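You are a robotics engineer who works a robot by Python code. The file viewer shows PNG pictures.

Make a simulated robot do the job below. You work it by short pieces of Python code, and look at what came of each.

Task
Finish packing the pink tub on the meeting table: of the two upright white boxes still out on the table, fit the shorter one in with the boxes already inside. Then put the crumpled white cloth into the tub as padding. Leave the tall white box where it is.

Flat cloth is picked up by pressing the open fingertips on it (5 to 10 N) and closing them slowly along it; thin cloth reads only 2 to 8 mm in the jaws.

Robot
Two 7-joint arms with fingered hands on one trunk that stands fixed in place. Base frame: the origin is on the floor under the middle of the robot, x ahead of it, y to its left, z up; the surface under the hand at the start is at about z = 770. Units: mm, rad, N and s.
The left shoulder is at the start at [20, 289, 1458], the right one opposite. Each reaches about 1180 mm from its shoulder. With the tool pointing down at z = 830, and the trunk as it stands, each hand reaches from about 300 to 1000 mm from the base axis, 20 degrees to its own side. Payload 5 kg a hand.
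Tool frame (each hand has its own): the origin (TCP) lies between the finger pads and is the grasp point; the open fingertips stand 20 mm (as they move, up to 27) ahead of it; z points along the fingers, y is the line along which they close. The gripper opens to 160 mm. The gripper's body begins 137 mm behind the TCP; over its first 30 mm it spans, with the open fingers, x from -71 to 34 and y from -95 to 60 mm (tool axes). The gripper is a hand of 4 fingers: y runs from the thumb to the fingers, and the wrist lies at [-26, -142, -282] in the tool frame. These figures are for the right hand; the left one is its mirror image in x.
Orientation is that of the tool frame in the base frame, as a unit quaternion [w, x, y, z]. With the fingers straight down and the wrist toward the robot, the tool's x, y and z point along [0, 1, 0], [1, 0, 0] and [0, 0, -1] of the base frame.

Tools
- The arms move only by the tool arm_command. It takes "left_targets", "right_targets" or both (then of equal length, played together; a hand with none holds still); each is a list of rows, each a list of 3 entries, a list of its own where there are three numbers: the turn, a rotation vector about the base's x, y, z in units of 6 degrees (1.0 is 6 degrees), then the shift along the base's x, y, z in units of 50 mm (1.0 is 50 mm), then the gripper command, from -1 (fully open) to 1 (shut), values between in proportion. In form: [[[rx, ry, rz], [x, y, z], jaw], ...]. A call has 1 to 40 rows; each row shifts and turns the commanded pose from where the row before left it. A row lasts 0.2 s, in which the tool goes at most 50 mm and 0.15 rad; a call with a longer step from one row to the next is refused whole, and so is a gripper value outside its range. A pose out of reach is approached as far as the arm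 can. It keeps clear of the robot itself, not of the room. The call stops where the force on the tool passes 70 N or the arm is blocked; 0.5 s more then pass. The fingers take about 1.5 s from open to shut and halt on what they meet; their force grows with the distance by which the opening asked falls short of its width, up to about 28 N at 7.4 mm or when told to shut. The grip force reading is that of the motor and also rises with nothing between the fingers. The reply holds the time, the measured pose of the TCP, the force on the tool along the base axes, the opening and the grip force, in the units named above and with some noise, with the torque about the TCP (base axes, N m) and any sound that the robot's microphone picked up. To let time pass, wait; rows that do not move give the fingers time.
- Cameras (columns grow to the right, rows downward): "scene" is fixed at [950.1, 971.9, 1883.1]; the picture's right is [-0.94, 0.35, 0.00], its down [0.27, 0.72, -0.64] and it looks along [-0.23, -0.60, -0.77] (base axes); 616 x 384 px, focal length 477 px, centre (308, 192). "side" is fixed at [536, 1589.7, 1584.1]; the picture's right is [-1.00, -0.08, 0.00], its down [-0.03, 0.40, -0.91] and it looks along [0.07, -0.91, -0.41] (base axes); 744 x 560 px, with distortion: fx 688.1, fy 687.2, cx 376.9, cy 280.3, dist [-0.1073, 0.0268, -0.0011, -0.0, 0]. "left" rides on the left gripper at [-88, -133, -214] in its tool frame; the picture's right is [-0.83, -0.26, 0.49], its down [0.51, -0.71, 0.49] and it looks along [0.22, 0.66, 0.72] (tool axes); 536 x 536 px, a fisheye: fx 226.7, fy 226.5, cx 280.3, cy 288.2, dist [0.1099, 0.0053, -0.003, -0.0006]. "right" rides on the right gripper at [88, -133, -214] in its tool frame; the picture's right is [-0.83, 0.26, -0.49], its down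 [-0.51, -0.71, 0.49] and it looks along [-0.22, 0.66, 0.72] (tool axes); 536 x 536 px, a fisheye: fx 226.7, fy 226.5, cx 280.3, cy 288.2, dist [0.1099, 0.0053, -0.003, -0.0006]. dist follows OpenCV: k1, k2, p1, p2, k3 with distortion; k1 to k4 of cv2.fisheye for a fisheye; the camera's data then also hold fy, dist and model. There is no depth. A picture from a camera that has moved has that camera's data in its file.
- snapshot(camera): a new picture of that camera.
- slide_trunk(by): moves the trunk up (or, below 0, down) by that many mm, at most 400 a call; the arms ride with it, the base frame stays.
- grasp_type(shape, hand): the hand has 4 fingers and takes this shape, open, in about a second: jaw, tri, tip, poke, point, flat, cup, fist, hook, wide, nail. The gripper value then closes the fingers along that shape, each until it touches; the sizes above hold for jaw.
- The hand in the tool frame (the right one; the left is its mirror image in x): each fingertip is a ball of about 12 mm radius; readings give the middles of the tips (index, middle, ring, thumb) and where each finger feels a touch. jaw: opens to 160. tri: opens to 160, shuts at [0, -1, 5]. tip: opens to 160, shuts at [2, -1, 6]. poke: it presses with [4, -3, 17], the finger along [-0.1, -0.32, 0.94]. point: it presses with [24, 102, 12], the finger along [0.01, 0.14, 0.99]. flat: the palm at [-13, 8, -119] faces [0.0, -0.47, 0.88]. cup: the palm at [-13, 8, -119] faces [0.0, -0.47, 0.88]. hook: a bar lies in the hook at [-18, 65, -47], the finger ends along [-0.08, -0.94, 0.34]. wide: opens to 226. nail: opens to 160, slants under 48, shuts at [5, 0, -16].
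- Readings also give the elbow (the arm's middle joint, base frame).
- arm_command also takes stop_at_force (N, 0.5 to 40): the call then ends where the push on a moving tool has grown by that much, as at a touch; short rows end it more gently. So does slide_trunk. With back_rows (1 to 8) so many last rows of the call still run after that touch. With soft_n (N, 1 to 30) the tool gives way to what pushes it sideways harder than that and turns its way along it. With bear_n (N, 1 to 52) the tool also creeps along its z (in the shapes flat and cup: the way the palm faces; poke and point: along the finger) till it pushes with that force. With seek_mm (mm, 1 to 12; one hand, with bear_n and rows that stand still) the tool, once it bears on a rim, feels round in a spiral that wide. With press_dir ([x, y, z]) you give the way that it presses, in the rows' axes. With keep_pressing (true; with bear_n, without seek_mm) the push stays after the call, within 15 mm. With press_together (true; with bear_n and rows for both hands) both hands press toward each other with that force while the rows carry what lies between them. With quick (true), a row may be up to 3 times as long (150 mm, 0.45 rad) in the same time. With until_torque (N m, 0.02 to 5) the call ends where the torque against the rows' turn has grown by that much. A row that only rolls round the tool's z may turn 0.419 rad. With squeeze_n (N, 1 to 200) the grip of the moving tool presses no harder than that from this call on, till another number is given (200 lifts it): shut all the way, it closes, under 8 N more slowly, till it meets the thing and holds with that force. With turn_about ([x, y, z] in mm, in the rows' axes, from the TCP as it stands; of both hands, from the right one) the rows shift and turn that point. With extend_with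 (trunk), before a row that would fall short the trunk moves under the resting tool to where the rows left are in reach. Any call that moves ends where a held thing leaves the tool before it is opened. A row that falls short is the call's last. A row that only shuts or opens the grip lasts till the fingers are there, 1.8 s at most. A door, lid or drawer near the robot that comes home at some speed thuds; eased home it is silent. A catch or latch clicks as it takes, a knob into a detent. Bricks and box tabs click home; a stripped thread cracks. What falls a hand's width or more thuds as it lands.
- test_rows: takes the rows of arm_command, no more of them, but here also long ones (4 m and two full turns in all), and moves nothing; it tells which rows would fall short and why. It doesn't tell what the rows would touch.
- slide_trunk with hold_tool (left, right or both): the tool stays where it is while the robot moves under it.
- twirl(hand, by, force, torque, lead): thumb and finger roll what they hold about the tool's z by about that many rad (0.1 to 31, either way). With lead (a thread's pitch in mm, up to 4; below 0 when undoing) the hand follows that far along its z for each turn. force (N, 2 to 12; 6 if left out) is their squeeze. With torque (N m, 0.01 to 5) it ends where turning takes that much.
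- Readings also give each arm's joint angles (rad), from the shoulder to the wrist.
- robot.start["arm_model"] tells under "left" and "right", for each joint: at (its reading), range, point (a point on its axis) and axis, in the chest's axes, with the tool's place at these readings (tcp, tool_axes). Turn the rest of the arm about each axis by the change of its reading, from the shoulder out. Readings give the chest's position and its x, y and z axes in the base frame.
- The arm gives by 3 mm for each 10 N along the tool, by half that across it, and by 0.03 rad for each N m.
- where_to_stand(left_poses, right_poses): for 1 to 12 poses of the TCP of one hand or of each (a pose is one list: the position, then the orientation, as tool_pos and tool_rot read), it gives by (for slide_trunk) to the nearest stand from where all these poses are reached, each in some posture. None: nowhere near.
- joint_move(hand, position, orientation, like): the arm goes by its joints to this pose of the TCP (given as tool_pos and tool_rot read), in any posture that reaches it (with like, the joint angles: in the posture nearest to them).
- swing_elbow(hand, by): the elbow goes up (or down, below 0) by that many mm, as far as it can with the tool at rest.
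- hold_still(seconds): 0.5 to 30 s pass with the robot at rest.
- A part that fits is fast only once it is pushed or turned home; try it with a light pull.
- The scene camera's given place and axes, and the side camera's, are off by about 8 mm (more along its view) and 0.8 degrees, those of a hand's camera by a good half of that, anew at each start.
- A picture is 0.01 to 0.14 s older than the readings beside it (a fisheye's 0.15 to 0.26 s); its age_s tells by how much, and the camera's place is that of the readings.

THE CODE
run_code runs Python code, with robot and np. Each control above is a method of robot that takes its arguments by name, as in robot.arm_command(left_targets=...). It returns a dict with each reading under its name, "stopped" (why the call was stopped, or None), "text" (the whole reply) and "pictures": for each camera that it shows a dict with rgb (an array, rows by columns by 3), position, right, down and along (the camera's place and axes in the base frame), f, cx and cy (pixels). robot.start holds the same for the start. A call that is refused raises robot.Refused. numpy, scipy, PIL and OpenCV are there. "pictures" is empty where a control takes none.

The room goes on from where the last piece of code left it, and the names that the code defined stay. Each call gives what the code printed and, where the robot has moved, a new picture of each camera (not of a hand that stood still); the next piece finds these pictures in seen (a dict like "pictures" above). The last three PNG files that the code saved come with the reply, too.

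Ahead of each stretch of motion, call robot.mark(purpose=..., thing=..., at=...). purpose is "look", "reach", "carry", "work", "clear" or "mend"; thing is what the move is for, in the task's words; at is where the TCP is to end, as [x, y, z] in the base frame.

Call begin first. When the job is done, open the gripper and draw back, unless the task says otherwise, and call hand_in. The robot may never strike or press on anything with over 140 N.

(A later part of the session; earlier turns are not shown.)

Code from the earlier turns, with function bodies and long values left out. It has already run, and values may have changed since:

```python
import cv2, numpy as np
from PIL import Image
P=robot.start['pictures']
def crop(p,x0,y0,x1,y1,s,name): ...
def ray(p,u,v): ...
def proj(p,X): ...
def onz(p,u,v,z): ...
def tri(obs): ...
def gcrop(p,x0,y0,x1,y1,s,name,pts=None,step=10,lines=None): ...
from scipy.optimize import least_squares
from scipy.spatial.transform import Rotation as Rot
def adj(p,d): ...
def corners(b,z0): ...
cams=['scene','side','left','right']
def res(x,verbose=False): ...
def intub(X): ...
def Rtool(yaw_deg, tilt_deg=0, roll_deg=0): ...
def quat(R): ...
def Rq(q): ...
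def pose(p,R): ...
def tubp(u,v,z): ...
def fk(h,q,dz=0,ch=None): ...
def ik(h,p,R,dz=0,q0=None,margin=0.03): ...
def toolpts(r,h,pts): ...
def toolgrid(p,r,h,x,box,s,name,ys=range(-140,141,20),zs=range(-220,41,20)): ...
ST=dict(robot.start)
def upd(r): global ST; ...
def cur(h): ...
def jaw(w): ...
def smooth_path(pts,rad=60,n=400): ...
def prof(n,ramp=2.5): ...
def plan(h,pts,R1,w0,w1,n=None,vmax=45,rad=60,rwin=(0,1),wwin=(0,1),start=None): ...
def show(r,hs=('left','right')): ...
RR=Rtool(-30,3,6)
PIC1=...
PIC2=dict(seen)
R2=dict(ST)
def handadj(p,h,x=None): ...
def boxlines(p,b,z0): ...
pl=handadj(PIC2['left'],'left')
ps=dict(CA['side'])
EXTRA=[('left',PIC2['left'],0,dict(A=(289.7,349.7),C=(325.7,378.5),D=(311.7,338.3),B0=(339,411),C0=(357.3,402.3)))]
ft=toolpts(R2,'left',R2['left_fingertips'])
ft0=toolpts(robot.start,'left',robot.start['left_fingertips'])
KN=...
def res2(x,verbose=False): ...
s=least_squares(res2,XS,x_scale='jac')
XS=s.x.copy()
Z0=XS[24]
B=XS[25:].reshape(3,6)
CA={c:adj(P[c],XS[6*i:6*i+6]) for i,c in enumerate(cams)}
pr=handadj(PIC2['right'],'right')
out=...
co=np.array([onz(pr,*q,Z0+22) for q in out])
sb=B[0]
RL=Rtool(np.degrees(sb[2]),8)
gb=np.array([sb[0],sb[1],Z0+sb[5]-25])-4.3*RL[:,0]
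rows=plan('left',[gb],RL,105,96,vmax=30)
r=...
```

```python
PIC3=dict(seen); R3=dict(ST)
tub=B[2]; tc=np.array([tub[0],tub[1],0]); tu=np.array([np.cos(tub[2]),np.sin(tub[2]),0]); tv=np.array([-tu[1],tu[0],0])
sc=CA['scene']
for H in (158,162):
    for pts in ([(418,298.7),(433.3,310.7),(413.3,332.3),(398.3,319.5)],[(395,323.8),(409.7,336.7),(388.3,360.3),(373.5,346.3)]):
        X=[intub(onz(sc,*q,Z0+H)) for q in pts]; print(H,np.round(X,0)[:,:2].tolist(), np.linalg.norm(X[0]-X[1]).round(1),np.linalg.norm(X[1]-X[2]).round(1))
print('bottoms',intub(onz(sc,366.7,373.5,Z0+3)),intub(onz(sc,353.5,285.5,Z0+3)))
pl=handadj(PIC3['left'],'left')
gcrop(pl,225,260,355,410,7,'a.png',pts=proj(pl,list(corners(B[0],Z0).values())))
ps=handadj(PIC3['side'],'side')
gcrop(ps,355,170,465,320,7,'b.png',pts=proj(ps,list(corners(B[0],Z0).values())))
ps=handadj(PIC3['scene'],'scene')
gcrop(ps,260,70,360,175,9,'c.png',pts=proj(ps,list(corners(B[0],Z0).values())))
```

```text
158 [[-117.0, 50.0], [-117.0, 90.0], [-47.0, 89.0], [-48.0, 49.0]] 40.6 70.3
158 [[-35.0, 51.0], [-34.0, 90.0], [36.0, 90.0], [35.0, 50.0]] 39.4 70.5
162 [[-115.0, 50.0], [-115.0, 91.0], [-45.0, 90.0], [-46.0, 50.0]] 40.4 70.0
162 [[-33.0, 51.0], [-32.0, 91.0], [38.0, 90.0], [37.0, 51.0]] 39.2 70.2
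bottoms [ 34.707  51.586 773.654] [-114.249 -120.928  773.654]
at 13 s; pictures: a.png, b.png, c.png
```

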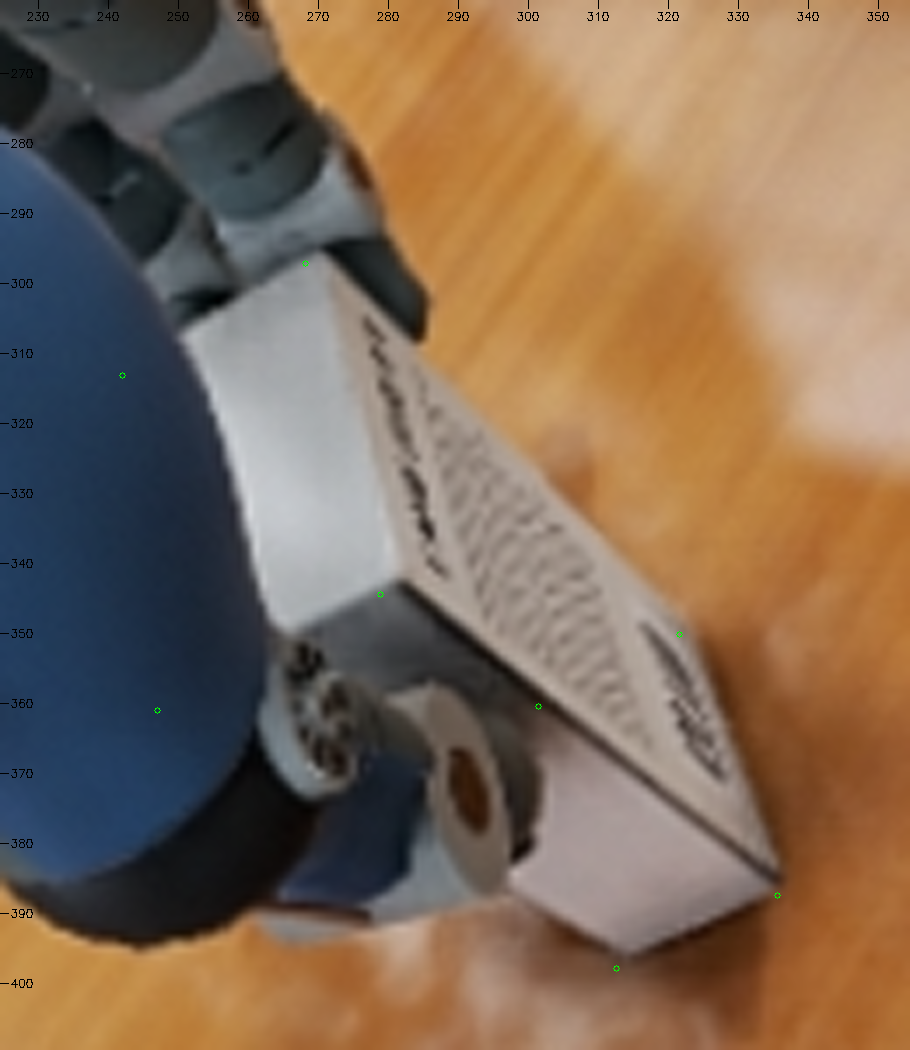

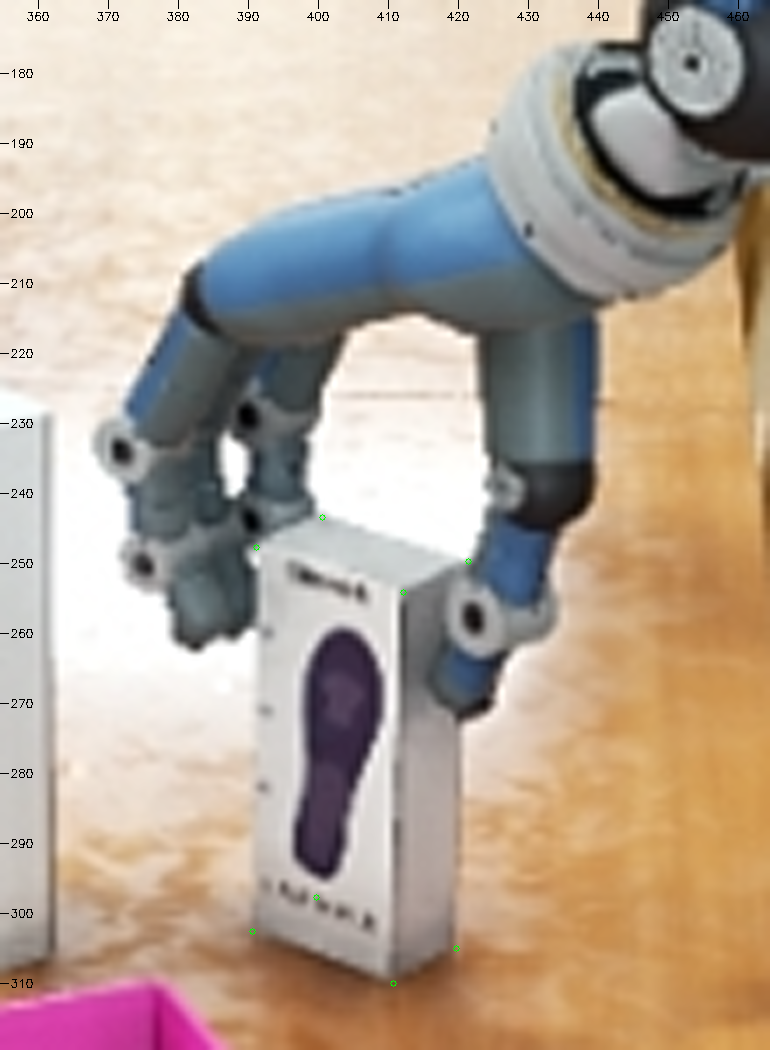

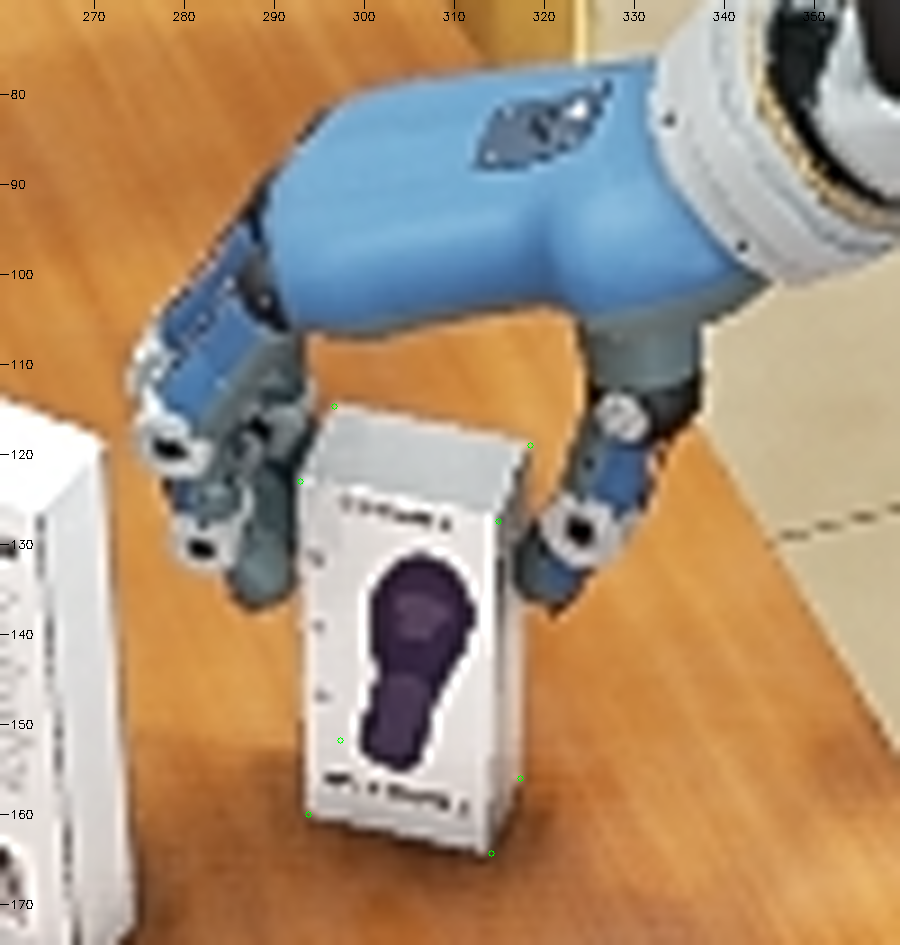

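```python
pg,Rg=cur('left')
cb=np.array([B[0][0],B[0][1],Z0]); cb_t=Rg.T@(cb-pg); cb_t[0]-=1.0   # box bottom centre in tool frame
Rb_t=Rg.T@Rot.from_euler('z',B[0][2]).as_matrix()
RT=Rot.from_euler('z',tub[2]-B[0][2]).as_matrix()@RL
place=tubp(15,24.5,Z0+3)-RT@cb_t; print(cb_t,place)
robot.mark(purpose='carry',thing='shorter white box',at=[float(x) for x in place])
rows=plan('left',[[pg[0],pg[1],1040],[630,300,1160],[place[0],place[1],1160],[place[0],place[1],1130]],RT,62,62,rad=90,rwin=(0.14,0.85),vmax=42)
t=robot.test_rows(left_targets=rows); print(len(rows),t['text'])
if 'every row is in reach' in t['text']:
    r=upd(robot.arm_command(left_targets=rows)); show(r,['left'])
```

```text
[  3.171 -20.678 130.151] [684.259 607.663 905.417]
23 every row is in reach
left fingertips at the last pose, as now bent (base frame): [[728.0, 617.0, 1131.0], [715.0, 645.0, 1131.0], [697.0, 669.0, 1136.0], [640.0, 589.0, 1120.0]]
stopped None t 21.9
left {'tool_pos': [684.6, 607.7, 1132.9], 'tool_rot': [0.038, 0.539, 0.839, 0.057], 'wrist_force': [-0.2, -0.2, -0.1], 'moment': [0.0, 0.03, 0.0], 'grip_width': 63.2, 'grasp_force': 3.9, 'shape': 'jaw', 'fingertips': [[-10.2, 42.8, 5.8], [18.6, 43.0, 5.5], [49.2, 36.8, 0.4], [-0.3, -49.0, 4.6]], 'touch': [[-11.3, 33.2, 5.2], [19.5, 32.1, 5.3], None, [-0.4, -36.6, 5.9]], 'joint angles': [2.431, 1.328, 0.944, 1.862, 1.171, 1.243, -2.161], 'elbow': [118.5, 718.1, 1327.0]}
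{"left joints allow a turn about the tool's z of": [0.524, -2.793], 'trunk travel left (down, up)': [-240.0, 450.0], 'chest position': [12.0, 3.1, 1237.0], 'chest axes': [[1.0, 0.0, -0.0085], [0.0, 1.0, -0.0026], [0.0085, 0.0026, 1.0]]}
at 22 s; pictures: scene, left, side
```

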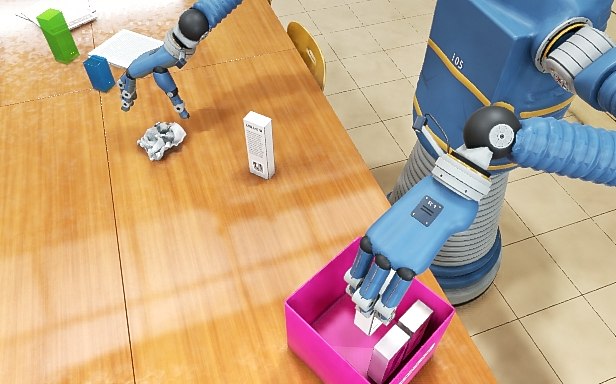

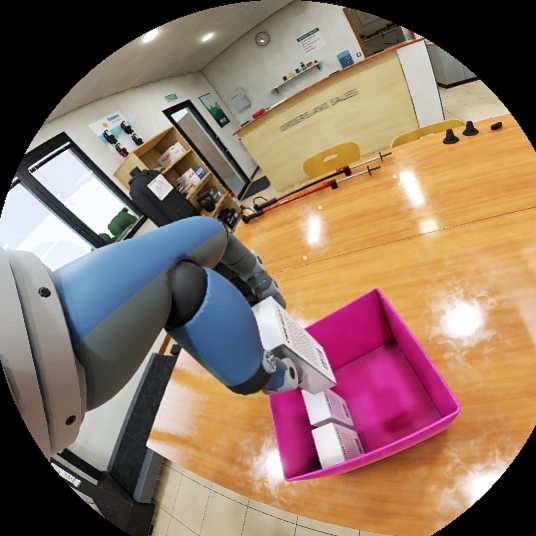

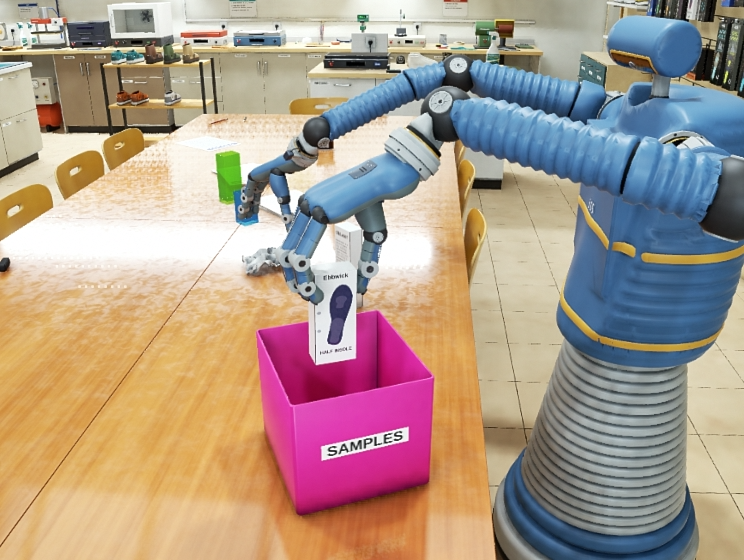

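```python
PIC4=dict(seen); R4=dict(ST)
def held(r):
    p=np.array(r['left_tool_pos']); R=Rq(r['left_tool_rot'])
    c=corners([0,0,0,*B[0][3:]],0); return {k:p+R@(cb_t+Rb_t@v) for k,v in c.items()}
def tb(u,v): 
    X=tubp(u,v,0); return np.array([X[0],X[1],tub[2],69,39,158])
b1,b2=tb(-81,70),tb(1.5,70.5)
hb=held(R4)
pl=handadj(PIC4['left'],'left')
allp=list(hb.values())+list(corners(tub,Z0).values())+list(corners(b1,Z0+3).values())+list(corners(b2,Z0+3).values())
gcrop(pl,245,275,475,495,5,'a.png',pts=proj(pl,allp))
ps=handadj(PIC4['side'],'side')
gcrop(ps,250,190,440,420,5,'b.png',pts=proj(ps,list(hb.values())+list(corners(tub,Z0).values())))
ps=handadj(PIC4['scene'],'scene')
gcrop(ps,325,230,460,384,7,'c.png',pts=proj(ps,allp))
print({k:intub(v).round(1) for k,v in hb.items()})
```

```text
{'A0': array([  49.3,   43.3, 1001. ]), 'A': array([  49.6,   44.2, 1159. ]), 'B0': array([ -18.9,   43.9, 1001.1]), 'B': array([ -18.6,   44.8, 1159.1]), 'C0': array([ -19.3,    5. , 1001.3]), 'C': array([ -19. ,    5.9, 1159.3]), 'D0': array([  48.9,    4.3, 1001.2]), 'D': array([  49.2,    5.2, 1159.2])}
at 22 s; pictures: a.png, b.png, c.png
```

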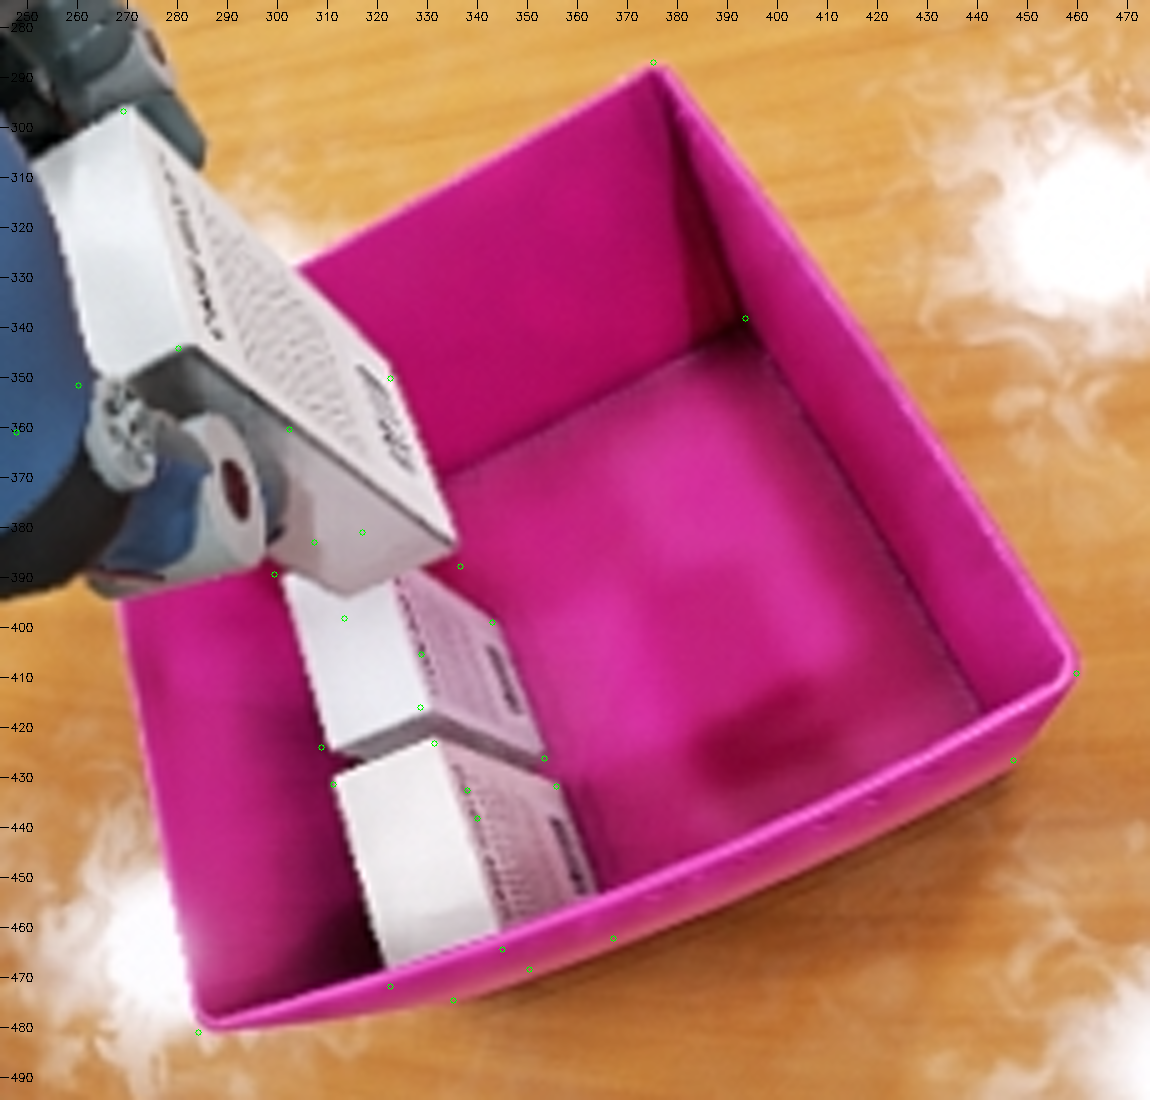

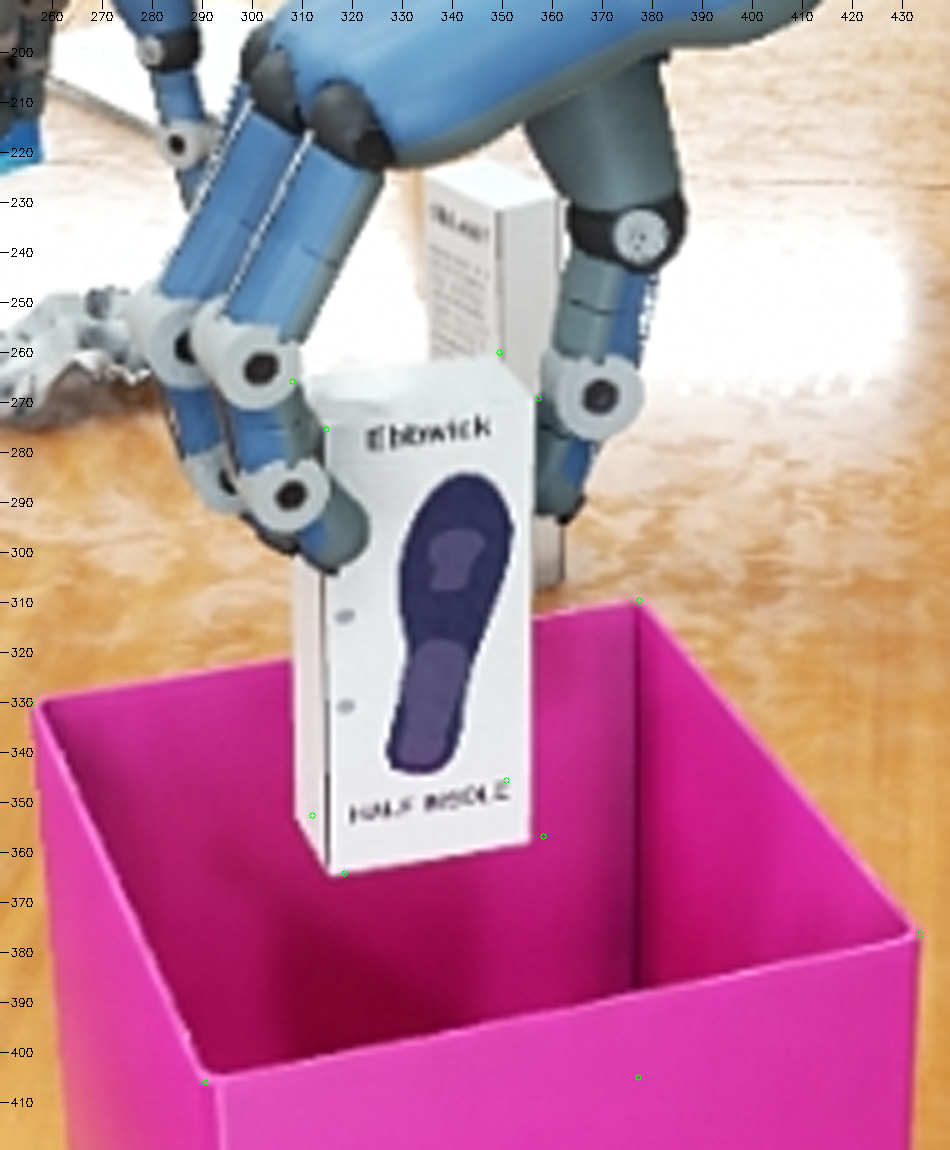

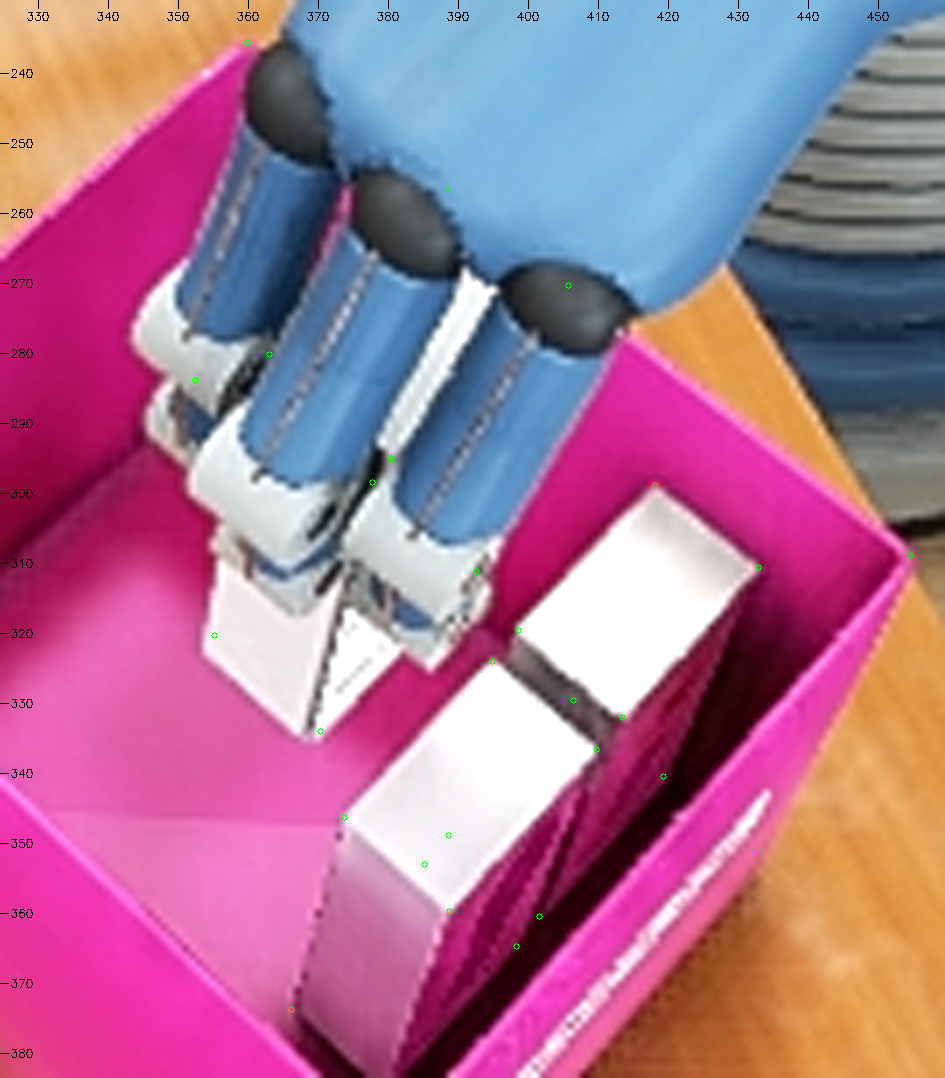

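```python
RT2=Rtool(np.degrees(tub[2]),6.8)
robot.mark(purpose='carry',thing='shorter white box',at=[float(x) for x in place])
rows=plan('left',[[place[0],place[1],928]],RT2,62,62,vmax=24,rwin=(0,.3))
r=upd(robot.arm_command(left_targets=rows)); show(r,['left']); print(intub(cur('left')[0]))
if r['stopped'] is None and np.linalg.norm(r['left_wrist_force'])<2.5:
    Z=[0,0,0]
    r=upd(robot.arm_command(left_targets=[[Z,[0,0,-.1],jaw(62)]]*3+[[Z,[0,0,-.05],jaw(62)]]*5,stop_at_force=2.5)); show(r,['left']); print(intub(cur('left')[0]))
```

```text
stopped None t 24.6
left {'tool_pos': [685.3, 609.2, 927.2], 'tool_rot': [0.033, 0.535, 0.842, 0.051], 'wrist_force': [0.1, -0.1, -0.6], 'moment': [0.03, -0.05, -0.01], 'grip_width': 64.4, 'grasp_force': 8.0, 'shape': 'jaw', 'fingertips': [[-11.3, 42.0, 6.3], [19.3, 42.0, 6.1], [49.2, 36.8, 0.4], [0.1, -47.2, 3.4]], 'touch': [[-10.5, 32.5, 4.3], [18.9, 32.0, 4.4], None, [0.3, -36.5, 5.9]], 'joint angles': [2.152, 1.349, 0.803, 1.906, 0.871, 0.974, -1.88], 'elbow': [132.8, 721.1, 1284.9]}
{"left joints allow a turn about the tool's z of": [0.524, -5.411], 'trunk travel left (down, up)': [-240.0, 450.0], 'chest position': [11.1, 3.3, 1238.6], 'chest axes': [[1.0, 0.0, -0.0086], [-0.0001, 1.0, -0.0027], [0.0086, 0.0027, 1.0]]}
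[ 18.956  22.282 927.2  ]
stopped stopped in row 8 (left hand): the force on the tool changed by as much as was asked; the commanded pose now lies on the row's line, as far along as the tool got t 26.6
left {'tool_pos': [684.1, 609.0, 906.6], 'tool_rot': [0.032, 0.536, 0.842, 0.05], 'wrist_force': [0.0, -0.3, 0.9], 'moment': [0.01, 0.0, 0.0], 'grip_width': 64.5, 'grasp_force': 7.6, 'shape': 'jaw', 'fingertips': [[-11.3, 42.0, 6.3], [19.3, 42.0, 6.1], [49.2, 36.8, 0.4], [0.1, -47.2, 3.4]], 'touch': [[-10.4, 32.6, 5.4], [18.5, 33.5, 4.8], None, [-0.3, -36.4, 6.3]], 'joint angles': [2.124, 1.342, 0.784, 1.902, 0.833, 0.944, -1.84], 'elbow': [139.7, 718.5, 1283.7]}
{"left joints allow a turn about the tool's z of": [0.524, -5.411], 'trunk travel left (down, up)': [-242.0, 448.0], 'chest position': [11.1, 3.3, 1238.5], 'chest axes': [[1.0, 0.0, -0.0086], [0.0, 1.0, -0.0026], [0.0086, 0.0026, 1.0]], 'stopped in row 8 (left hand)': "the force on the tool changed by as much as was asked; the commanded pose now lies on the row's line, as far along as the tool got"}
[ 17.784  22.607 906.6  ]
at 27 s; pictures: scene, left, side
```

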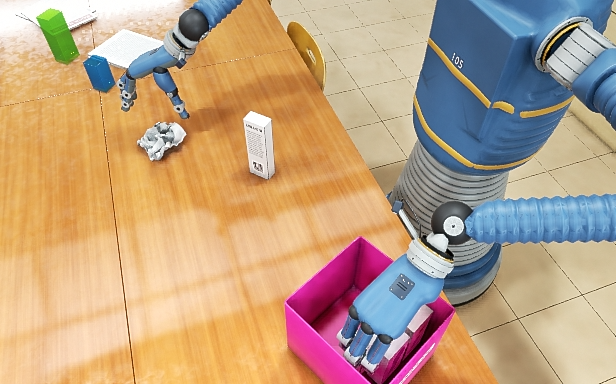

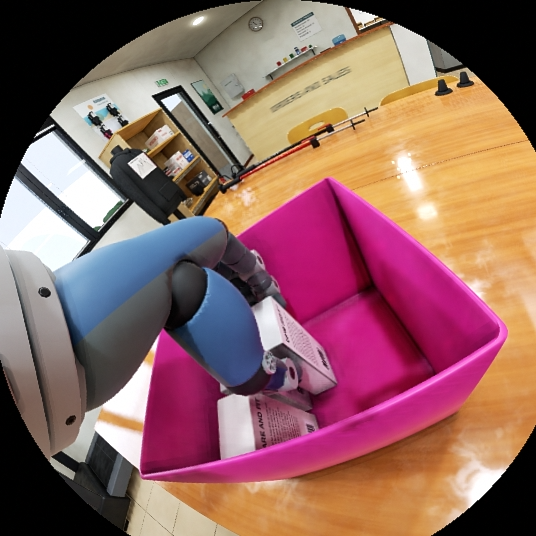

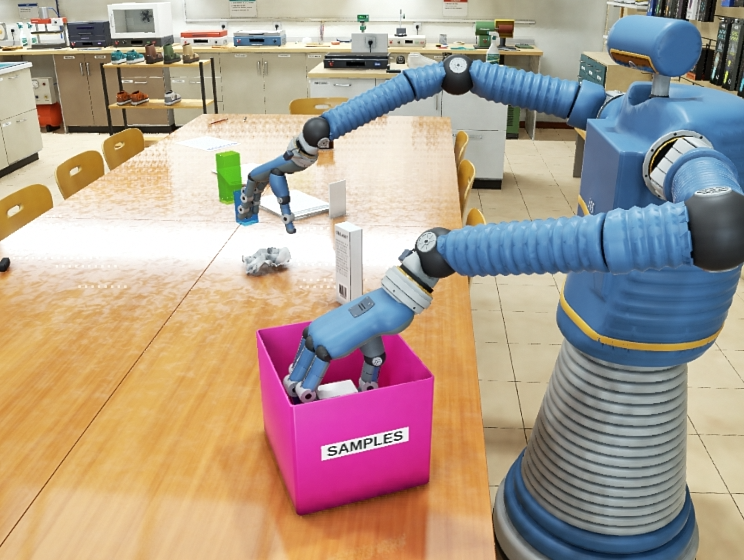

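```python
Z=[0,0,0]
p,R=cur('left')
robot.mark(purpose='clear',thing='shorter white box',at=[float(p[0]),float(p[1]),1090.])
r=upd(robot.arm_command(left_targets=[[Z,Z,jaw(82)]])); show(r,['left'])
if r['stopped'] is None and r['left_grip_width']>78 and np.linalg.norm(r['left_wrist_force'])<3:
    up=plan('left',[[p[0],p[1],965]],R,82,82,vmax=22)
    r=upd(robot.arm_command(left_targets=up)); show(r,['left'])
```

```text
stopped None t 27.8
left {'tool_pos': [684.2, 609.2, 906.7], 'tool_rot': [0.032, 0.536, 0.842, 0.05], 'wrist_force': [-0.3, -0.2, -0.6], 'mean force': [0.22, 0.19, -0.16], 'moment': [-0.05, 0.01, 0.0], 'grip_width': 80.6, 'grasp_force': 0.2, 'shape': 'jaw', 'fingertips': [[-10.8, 52.2, 5.6], [18.9, 53.7, 5.8], [49.4, 54.6, 0.2], [0.3, -54.7, 5.3]], 'joint angles': [2.124, 1.342, 0.784, 1.902, 0.831, 0.944, -1.84], 'elbow': [140.3, 719.3, 1285.6]}
{"left joints allow a turn about the tool's z of": [0.524, -5.411], 'trunk travel left (down, up)': [-242.0, 448.0], 'chest position': [11.0, 3.2, 1238.6], 'chest axes': [[1.0, 0.0, -0.0085], [0.0, 1.0, -0.0026], [0.0085, 0.0026, 1.0]]}
stopped None t 29.3
left {'tool_pos': [683.1, 610.9, 963.0], 'tool_rot': [0.032, 0.536, 0.842, 0.05], 'wrist_force': [-0.4, 0.0, -0.3], 'moment': [-0.02, -0.02, 0.0], 'grip_width': 80.6, 'grasp_force': 0.0, 'shape': 'jaw', 'fingertips': [[-11.2, 52.9, 6.4], [18.9, 53.7, 5.8], [49.4, 54.6, 0.2], [0.3, -54.7, 5.3]], 'joint angles': [2.229, 1.361, 0.806, 1.916, 0.934, 1.025, -1.944], 'elbow': [128.7, 721.1, 1294.0]}
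{"left joints allow a turn about the tool's z of": [0.524, -5.411], 'trunk travel left (down, up)': [-242.0, 448.0], 'chest position': [11.0, 3.3, 1238.5], 'chest axes': [[1.0, 0.0, -0.0086], [0.0, 1.0, -0.0026], [0.0086, 0.0026, 1.0]]}
at 29 s; pictures: scene, left, side
```

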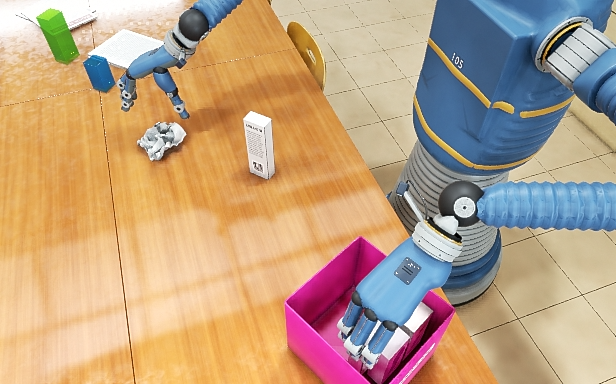

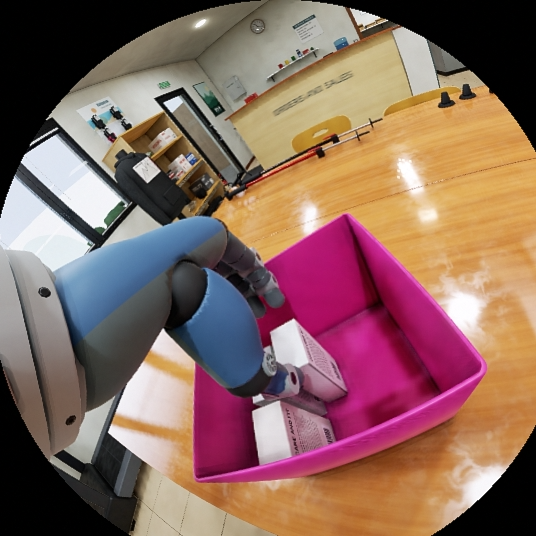

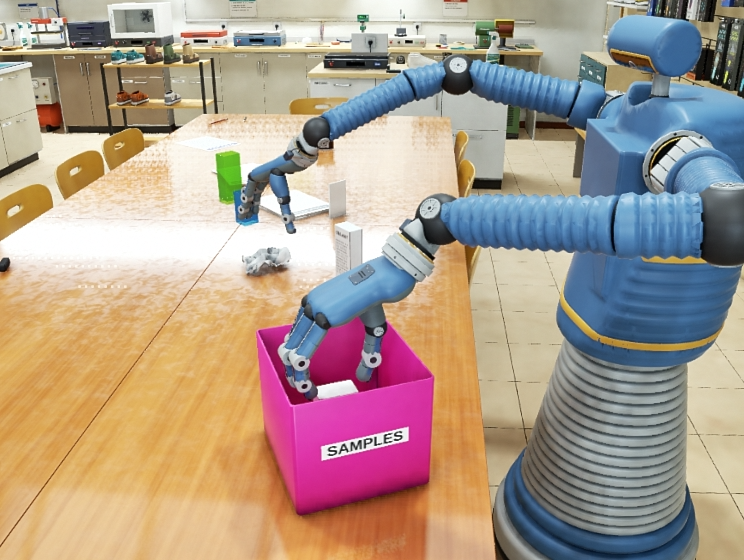

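```python
p,R=cur('left')
gc=np.array([1012,-273,796.])
lr=plan('left',[[p[0],p[1],1075],[750,450,1085]],Rtool(-10,0),82,160,rad=50,rwin=(.3,1),wwin=(.3,1),vmax=36); n=len(lr)
rr=plan('right',[gc],RR,160,160,n=n)
t=robot.test_rows(left_targets=lr,right_targets=rr); print(n,t['text'])
if 'every row is in reach' in t['text']:
    robot.mark(purpose='reach',thing='crumpled white cloth',at=gc.tolist())
    r=upd(robot.arm_command(left_targets=lr,right_targets=rr)); show(r)
```

```text
10 every row is in reach
left fingertips at the last pose, as now bent (base frame): [[801.0, 428.0, 1080.0], [806.0, 458.0, 1080.0], [812.0, 487.0, 1086.0], [697.0, 457.0, 1081.0]]
right fingertips at the last pose, as now bent (base frame): [[1097.0, -311.0, 796.0], [1083.0, -337.0, 792.0], [1069.0, -363.0, 795.0], [932.0, -229.0, 787.0]]
stopped None t 32.9
left {'tool_pos': [749.9, 447.7, 1085.2], 'tool_rot': [0.002, 0.765, 0.644, -0.001], 'wrist_force': [-0.5, 0.0, -0.6], 'moment': [-0.02, 0.03, 0.0], 'grip_width': 160.3, 'grasp_force': 0.0, 'shape': 'jaw', 'fingertips': [[-11.6, 91.7, 5.1], [18.7, 92.4, 6.4], [49.2, 92.8, 0.4], [-0.3, -93.8, 2.6]], 'joint angles': [2.224, 1.066, 0.991, 1.662, 1.618, 0.939, -2.726], 'elbow': [223.1, 667.4, 1375.0]}
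right {'tool_pos': [1012.8, -275.2, 794.9], 'tool_rot': [-0.004, 0.864, 0.5, 0.059], 'wrist_force': [-0.3, -0.3, -0.9], 'moment': [0.01, -0.01, 0.0], 'grip_width': 159.8, 'grasp_force': 0.0, 'shape': 'jaw', 'fingertips': [[11.6, 91.3, 5.7], [-19.9, 92.1, 5.8], [-47.4, 93.2, 0.1], [-0.1, -93.8, 2.7]], 'joint angles': [1.623, 0.133, 0.613, 0.648, 1.705, 0.639, -1.817], 'elbow': [467.5, -327.5, 1237.6]}
{"left joints allow a turn about the tool's z of": [0.175, -2.618], "right joints allow a turn about the tool's z of": [0.175, -0.524], 'trunk travel left (down, up)': [-242.0, 448.0], 'chest position': [11.5, 3.2, 1239.8], 'chest axes': [[1.0, 0.0, -0.0092], [0.0, 1.0, -0.002], [0.0092, 0.002, 1.0]]}
at 33 s; pictures: scene, right, left, side
```

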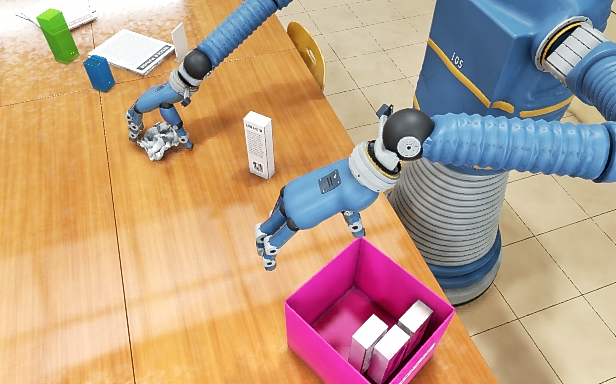

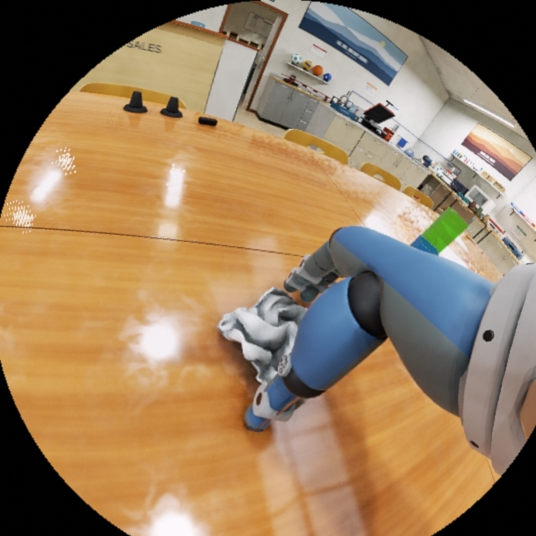

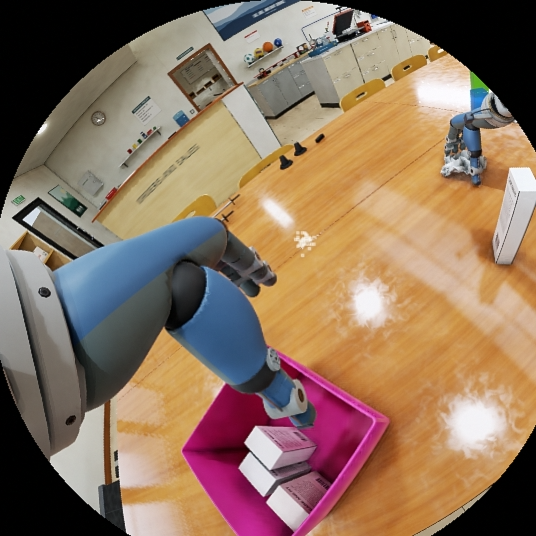

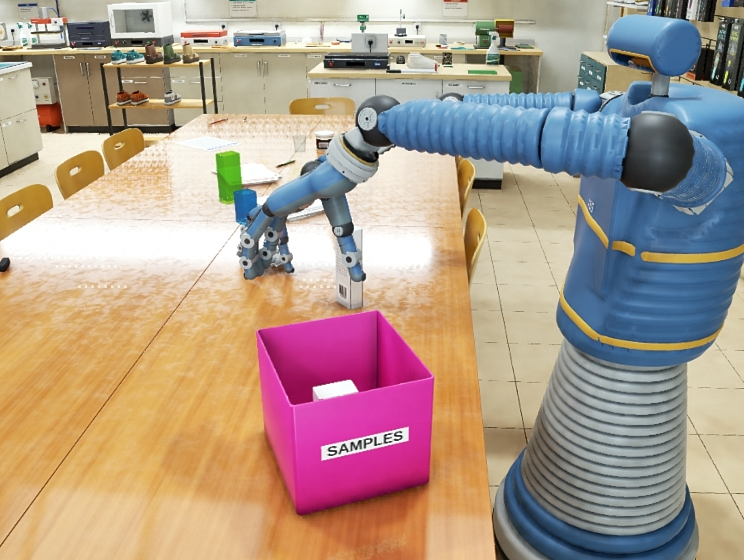

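```python
PIC5=dict(seen)
robot.mark(purpose='reach',thing='crumpled white cloth',at=gc.tolist())
r=upd(robot.arm_command(right_targets=[[Z,Z,1.0],[Z,Z,1.0]],squeeze_n=15)); show(r,['right'])
gcrop(r['pictures']['right'],190,240,350,440,5,'a.png')
gcrop(r['pictures']['scene'],110,80,220,175,8,'b.png')
```

```text
stopped None t 34.4
right {'tool_pos': [1013.4, -275.1, 797.1], 'tool_rot': [-0.003, 0.864, 0.501, 0.06], 'wrist_force': [0.4, -0.5, 3.2], 'mean force': [0.2, 0.4, 0.38], 'moment': [-0.08, -0.18, 0.01], 'grip_width': 140.0, 'grasp_force': 15.1, 'shape': 'jaw', 'fingertips': [[11.6, 82.5, 6.2], [-19.5, 82.2, 5.3], [-48.1, 78.6, -0.1], [0.8, -77.7, 5.5]], 'touch': [[10.5, 75.1, 11.6], [-15.1, 72.5, 8.1], None, [-4.7, -68.3, -14.0]], 'joint angles': [1.625, 0.131, 0.607, 0.649, 1.7, 0.635, -1.808], 'elbow': [467.5, -327.5, 1237.6]}
{"right joints allow a turn about the tool's z of": [0.175, -0.524], 'trunk travel left (down, up)': [-242.0, 448.0], 'chest position': [11.4, 3.3, 1239.9], 'chest axes': [[1.0, 0.0, -0.0092], [0.0, 1.0, -0.0021], [0.0092, 0.0021, 1.0]]}
Traceback (most recent call last):
  File "code20", line 5, in <module>
    gcrop(r['pictures']['right'],190,240,350,440,5,'a.png')
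          ~~~~~~~~~~~~~^^^^^^^^^
KeyError: 'right'
at 34 s; pictures: scene, right, side
```

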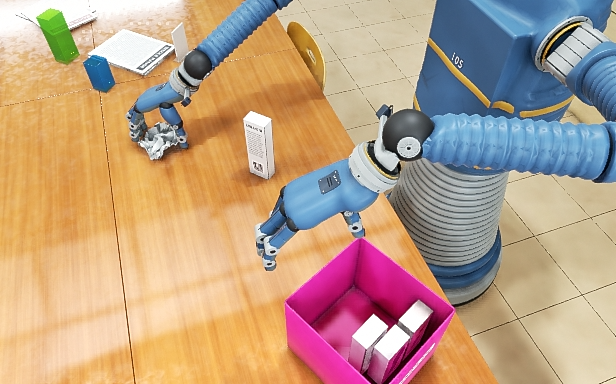

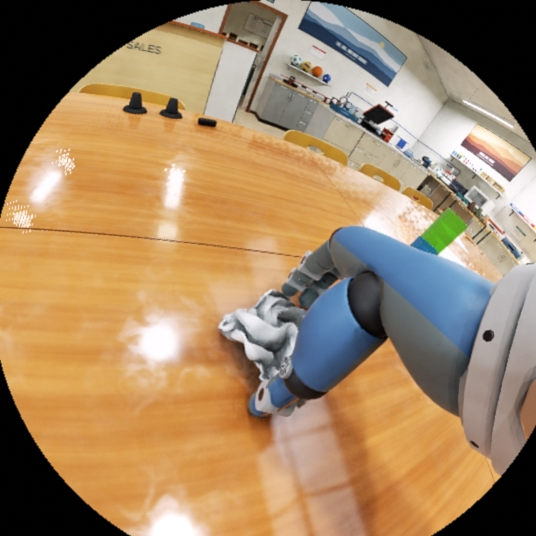

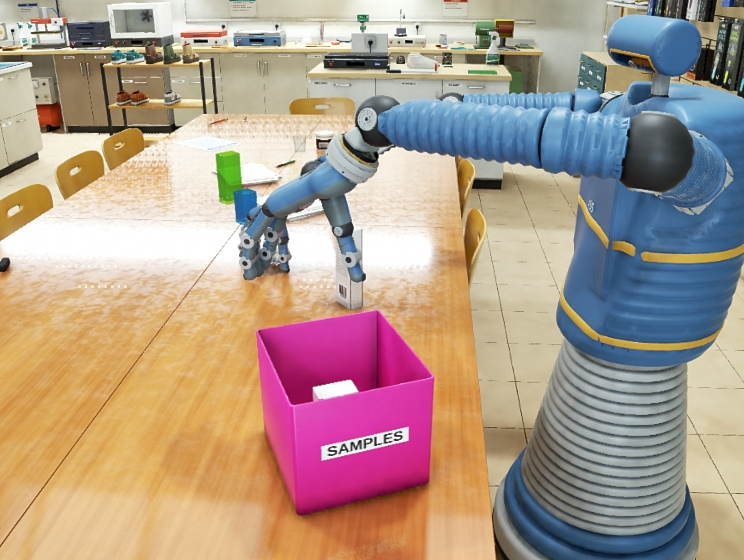

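```python
PIC6=dict(seen); R6=dict(ST)
def ortho(p,z,c=(1010,-280),half=130,s=3.5):
    n=int(2*half*s); g=(np.arange(n)+.5)/s-half
    X=c[0]-g[:,None]+0*g[None,:]; Y=c[1]-g[None,:]+0*g[:,None]
    uv=proj(p,np.stack([X.ravel(),Y.ravel(),np.full(X.size,z)],1)).reshape(n,n,2).astype(np.float32)
    im=cv2.remap(np.ascontiguousarray(p['rgb']),uv[...,0],uv[...,1],cv2.INTER_CUBIC)
    for k in range(-120,121,40):
        i=int((k+half)*s); cv2.line(im,(i,0),(i,10),(0,0,0)); cv2.putText(im,str(int(c[1]-k)),(i-15,22),0,.4,(0,0,0)); cv2.line(im,(0,i),(10,i),(0,0,0)); cv2.putText(im,str(int(c[0]-k)),(12,i+4),0,.4,(0,0,0))
    return im
a=ortho(handadj(PIC2['right'],'right'),795,s=2.4); b=ortho(handadj(PIC1['right'],'right'),795,s=2.4) if 'right' in PIC1 else ortho(CA['right'],795,s=2.4); c=ortho(CA['scene'],795,s=2.4); d=ortho(handadj(PIC5['right'],'right'),795,s=2.4)
Image.fromarray(np.vstack([np.hstack([a,b]),np.hstack([c,d])])).save('a.png')
gcrop(PIC6['right'],205,250,335,430,6,'b.png')
gcrop(PIC6['scene'],115,95,205,170,10,'c.png')
```

```text
at 34 s; pictures: a.png, b.png, c.png
```

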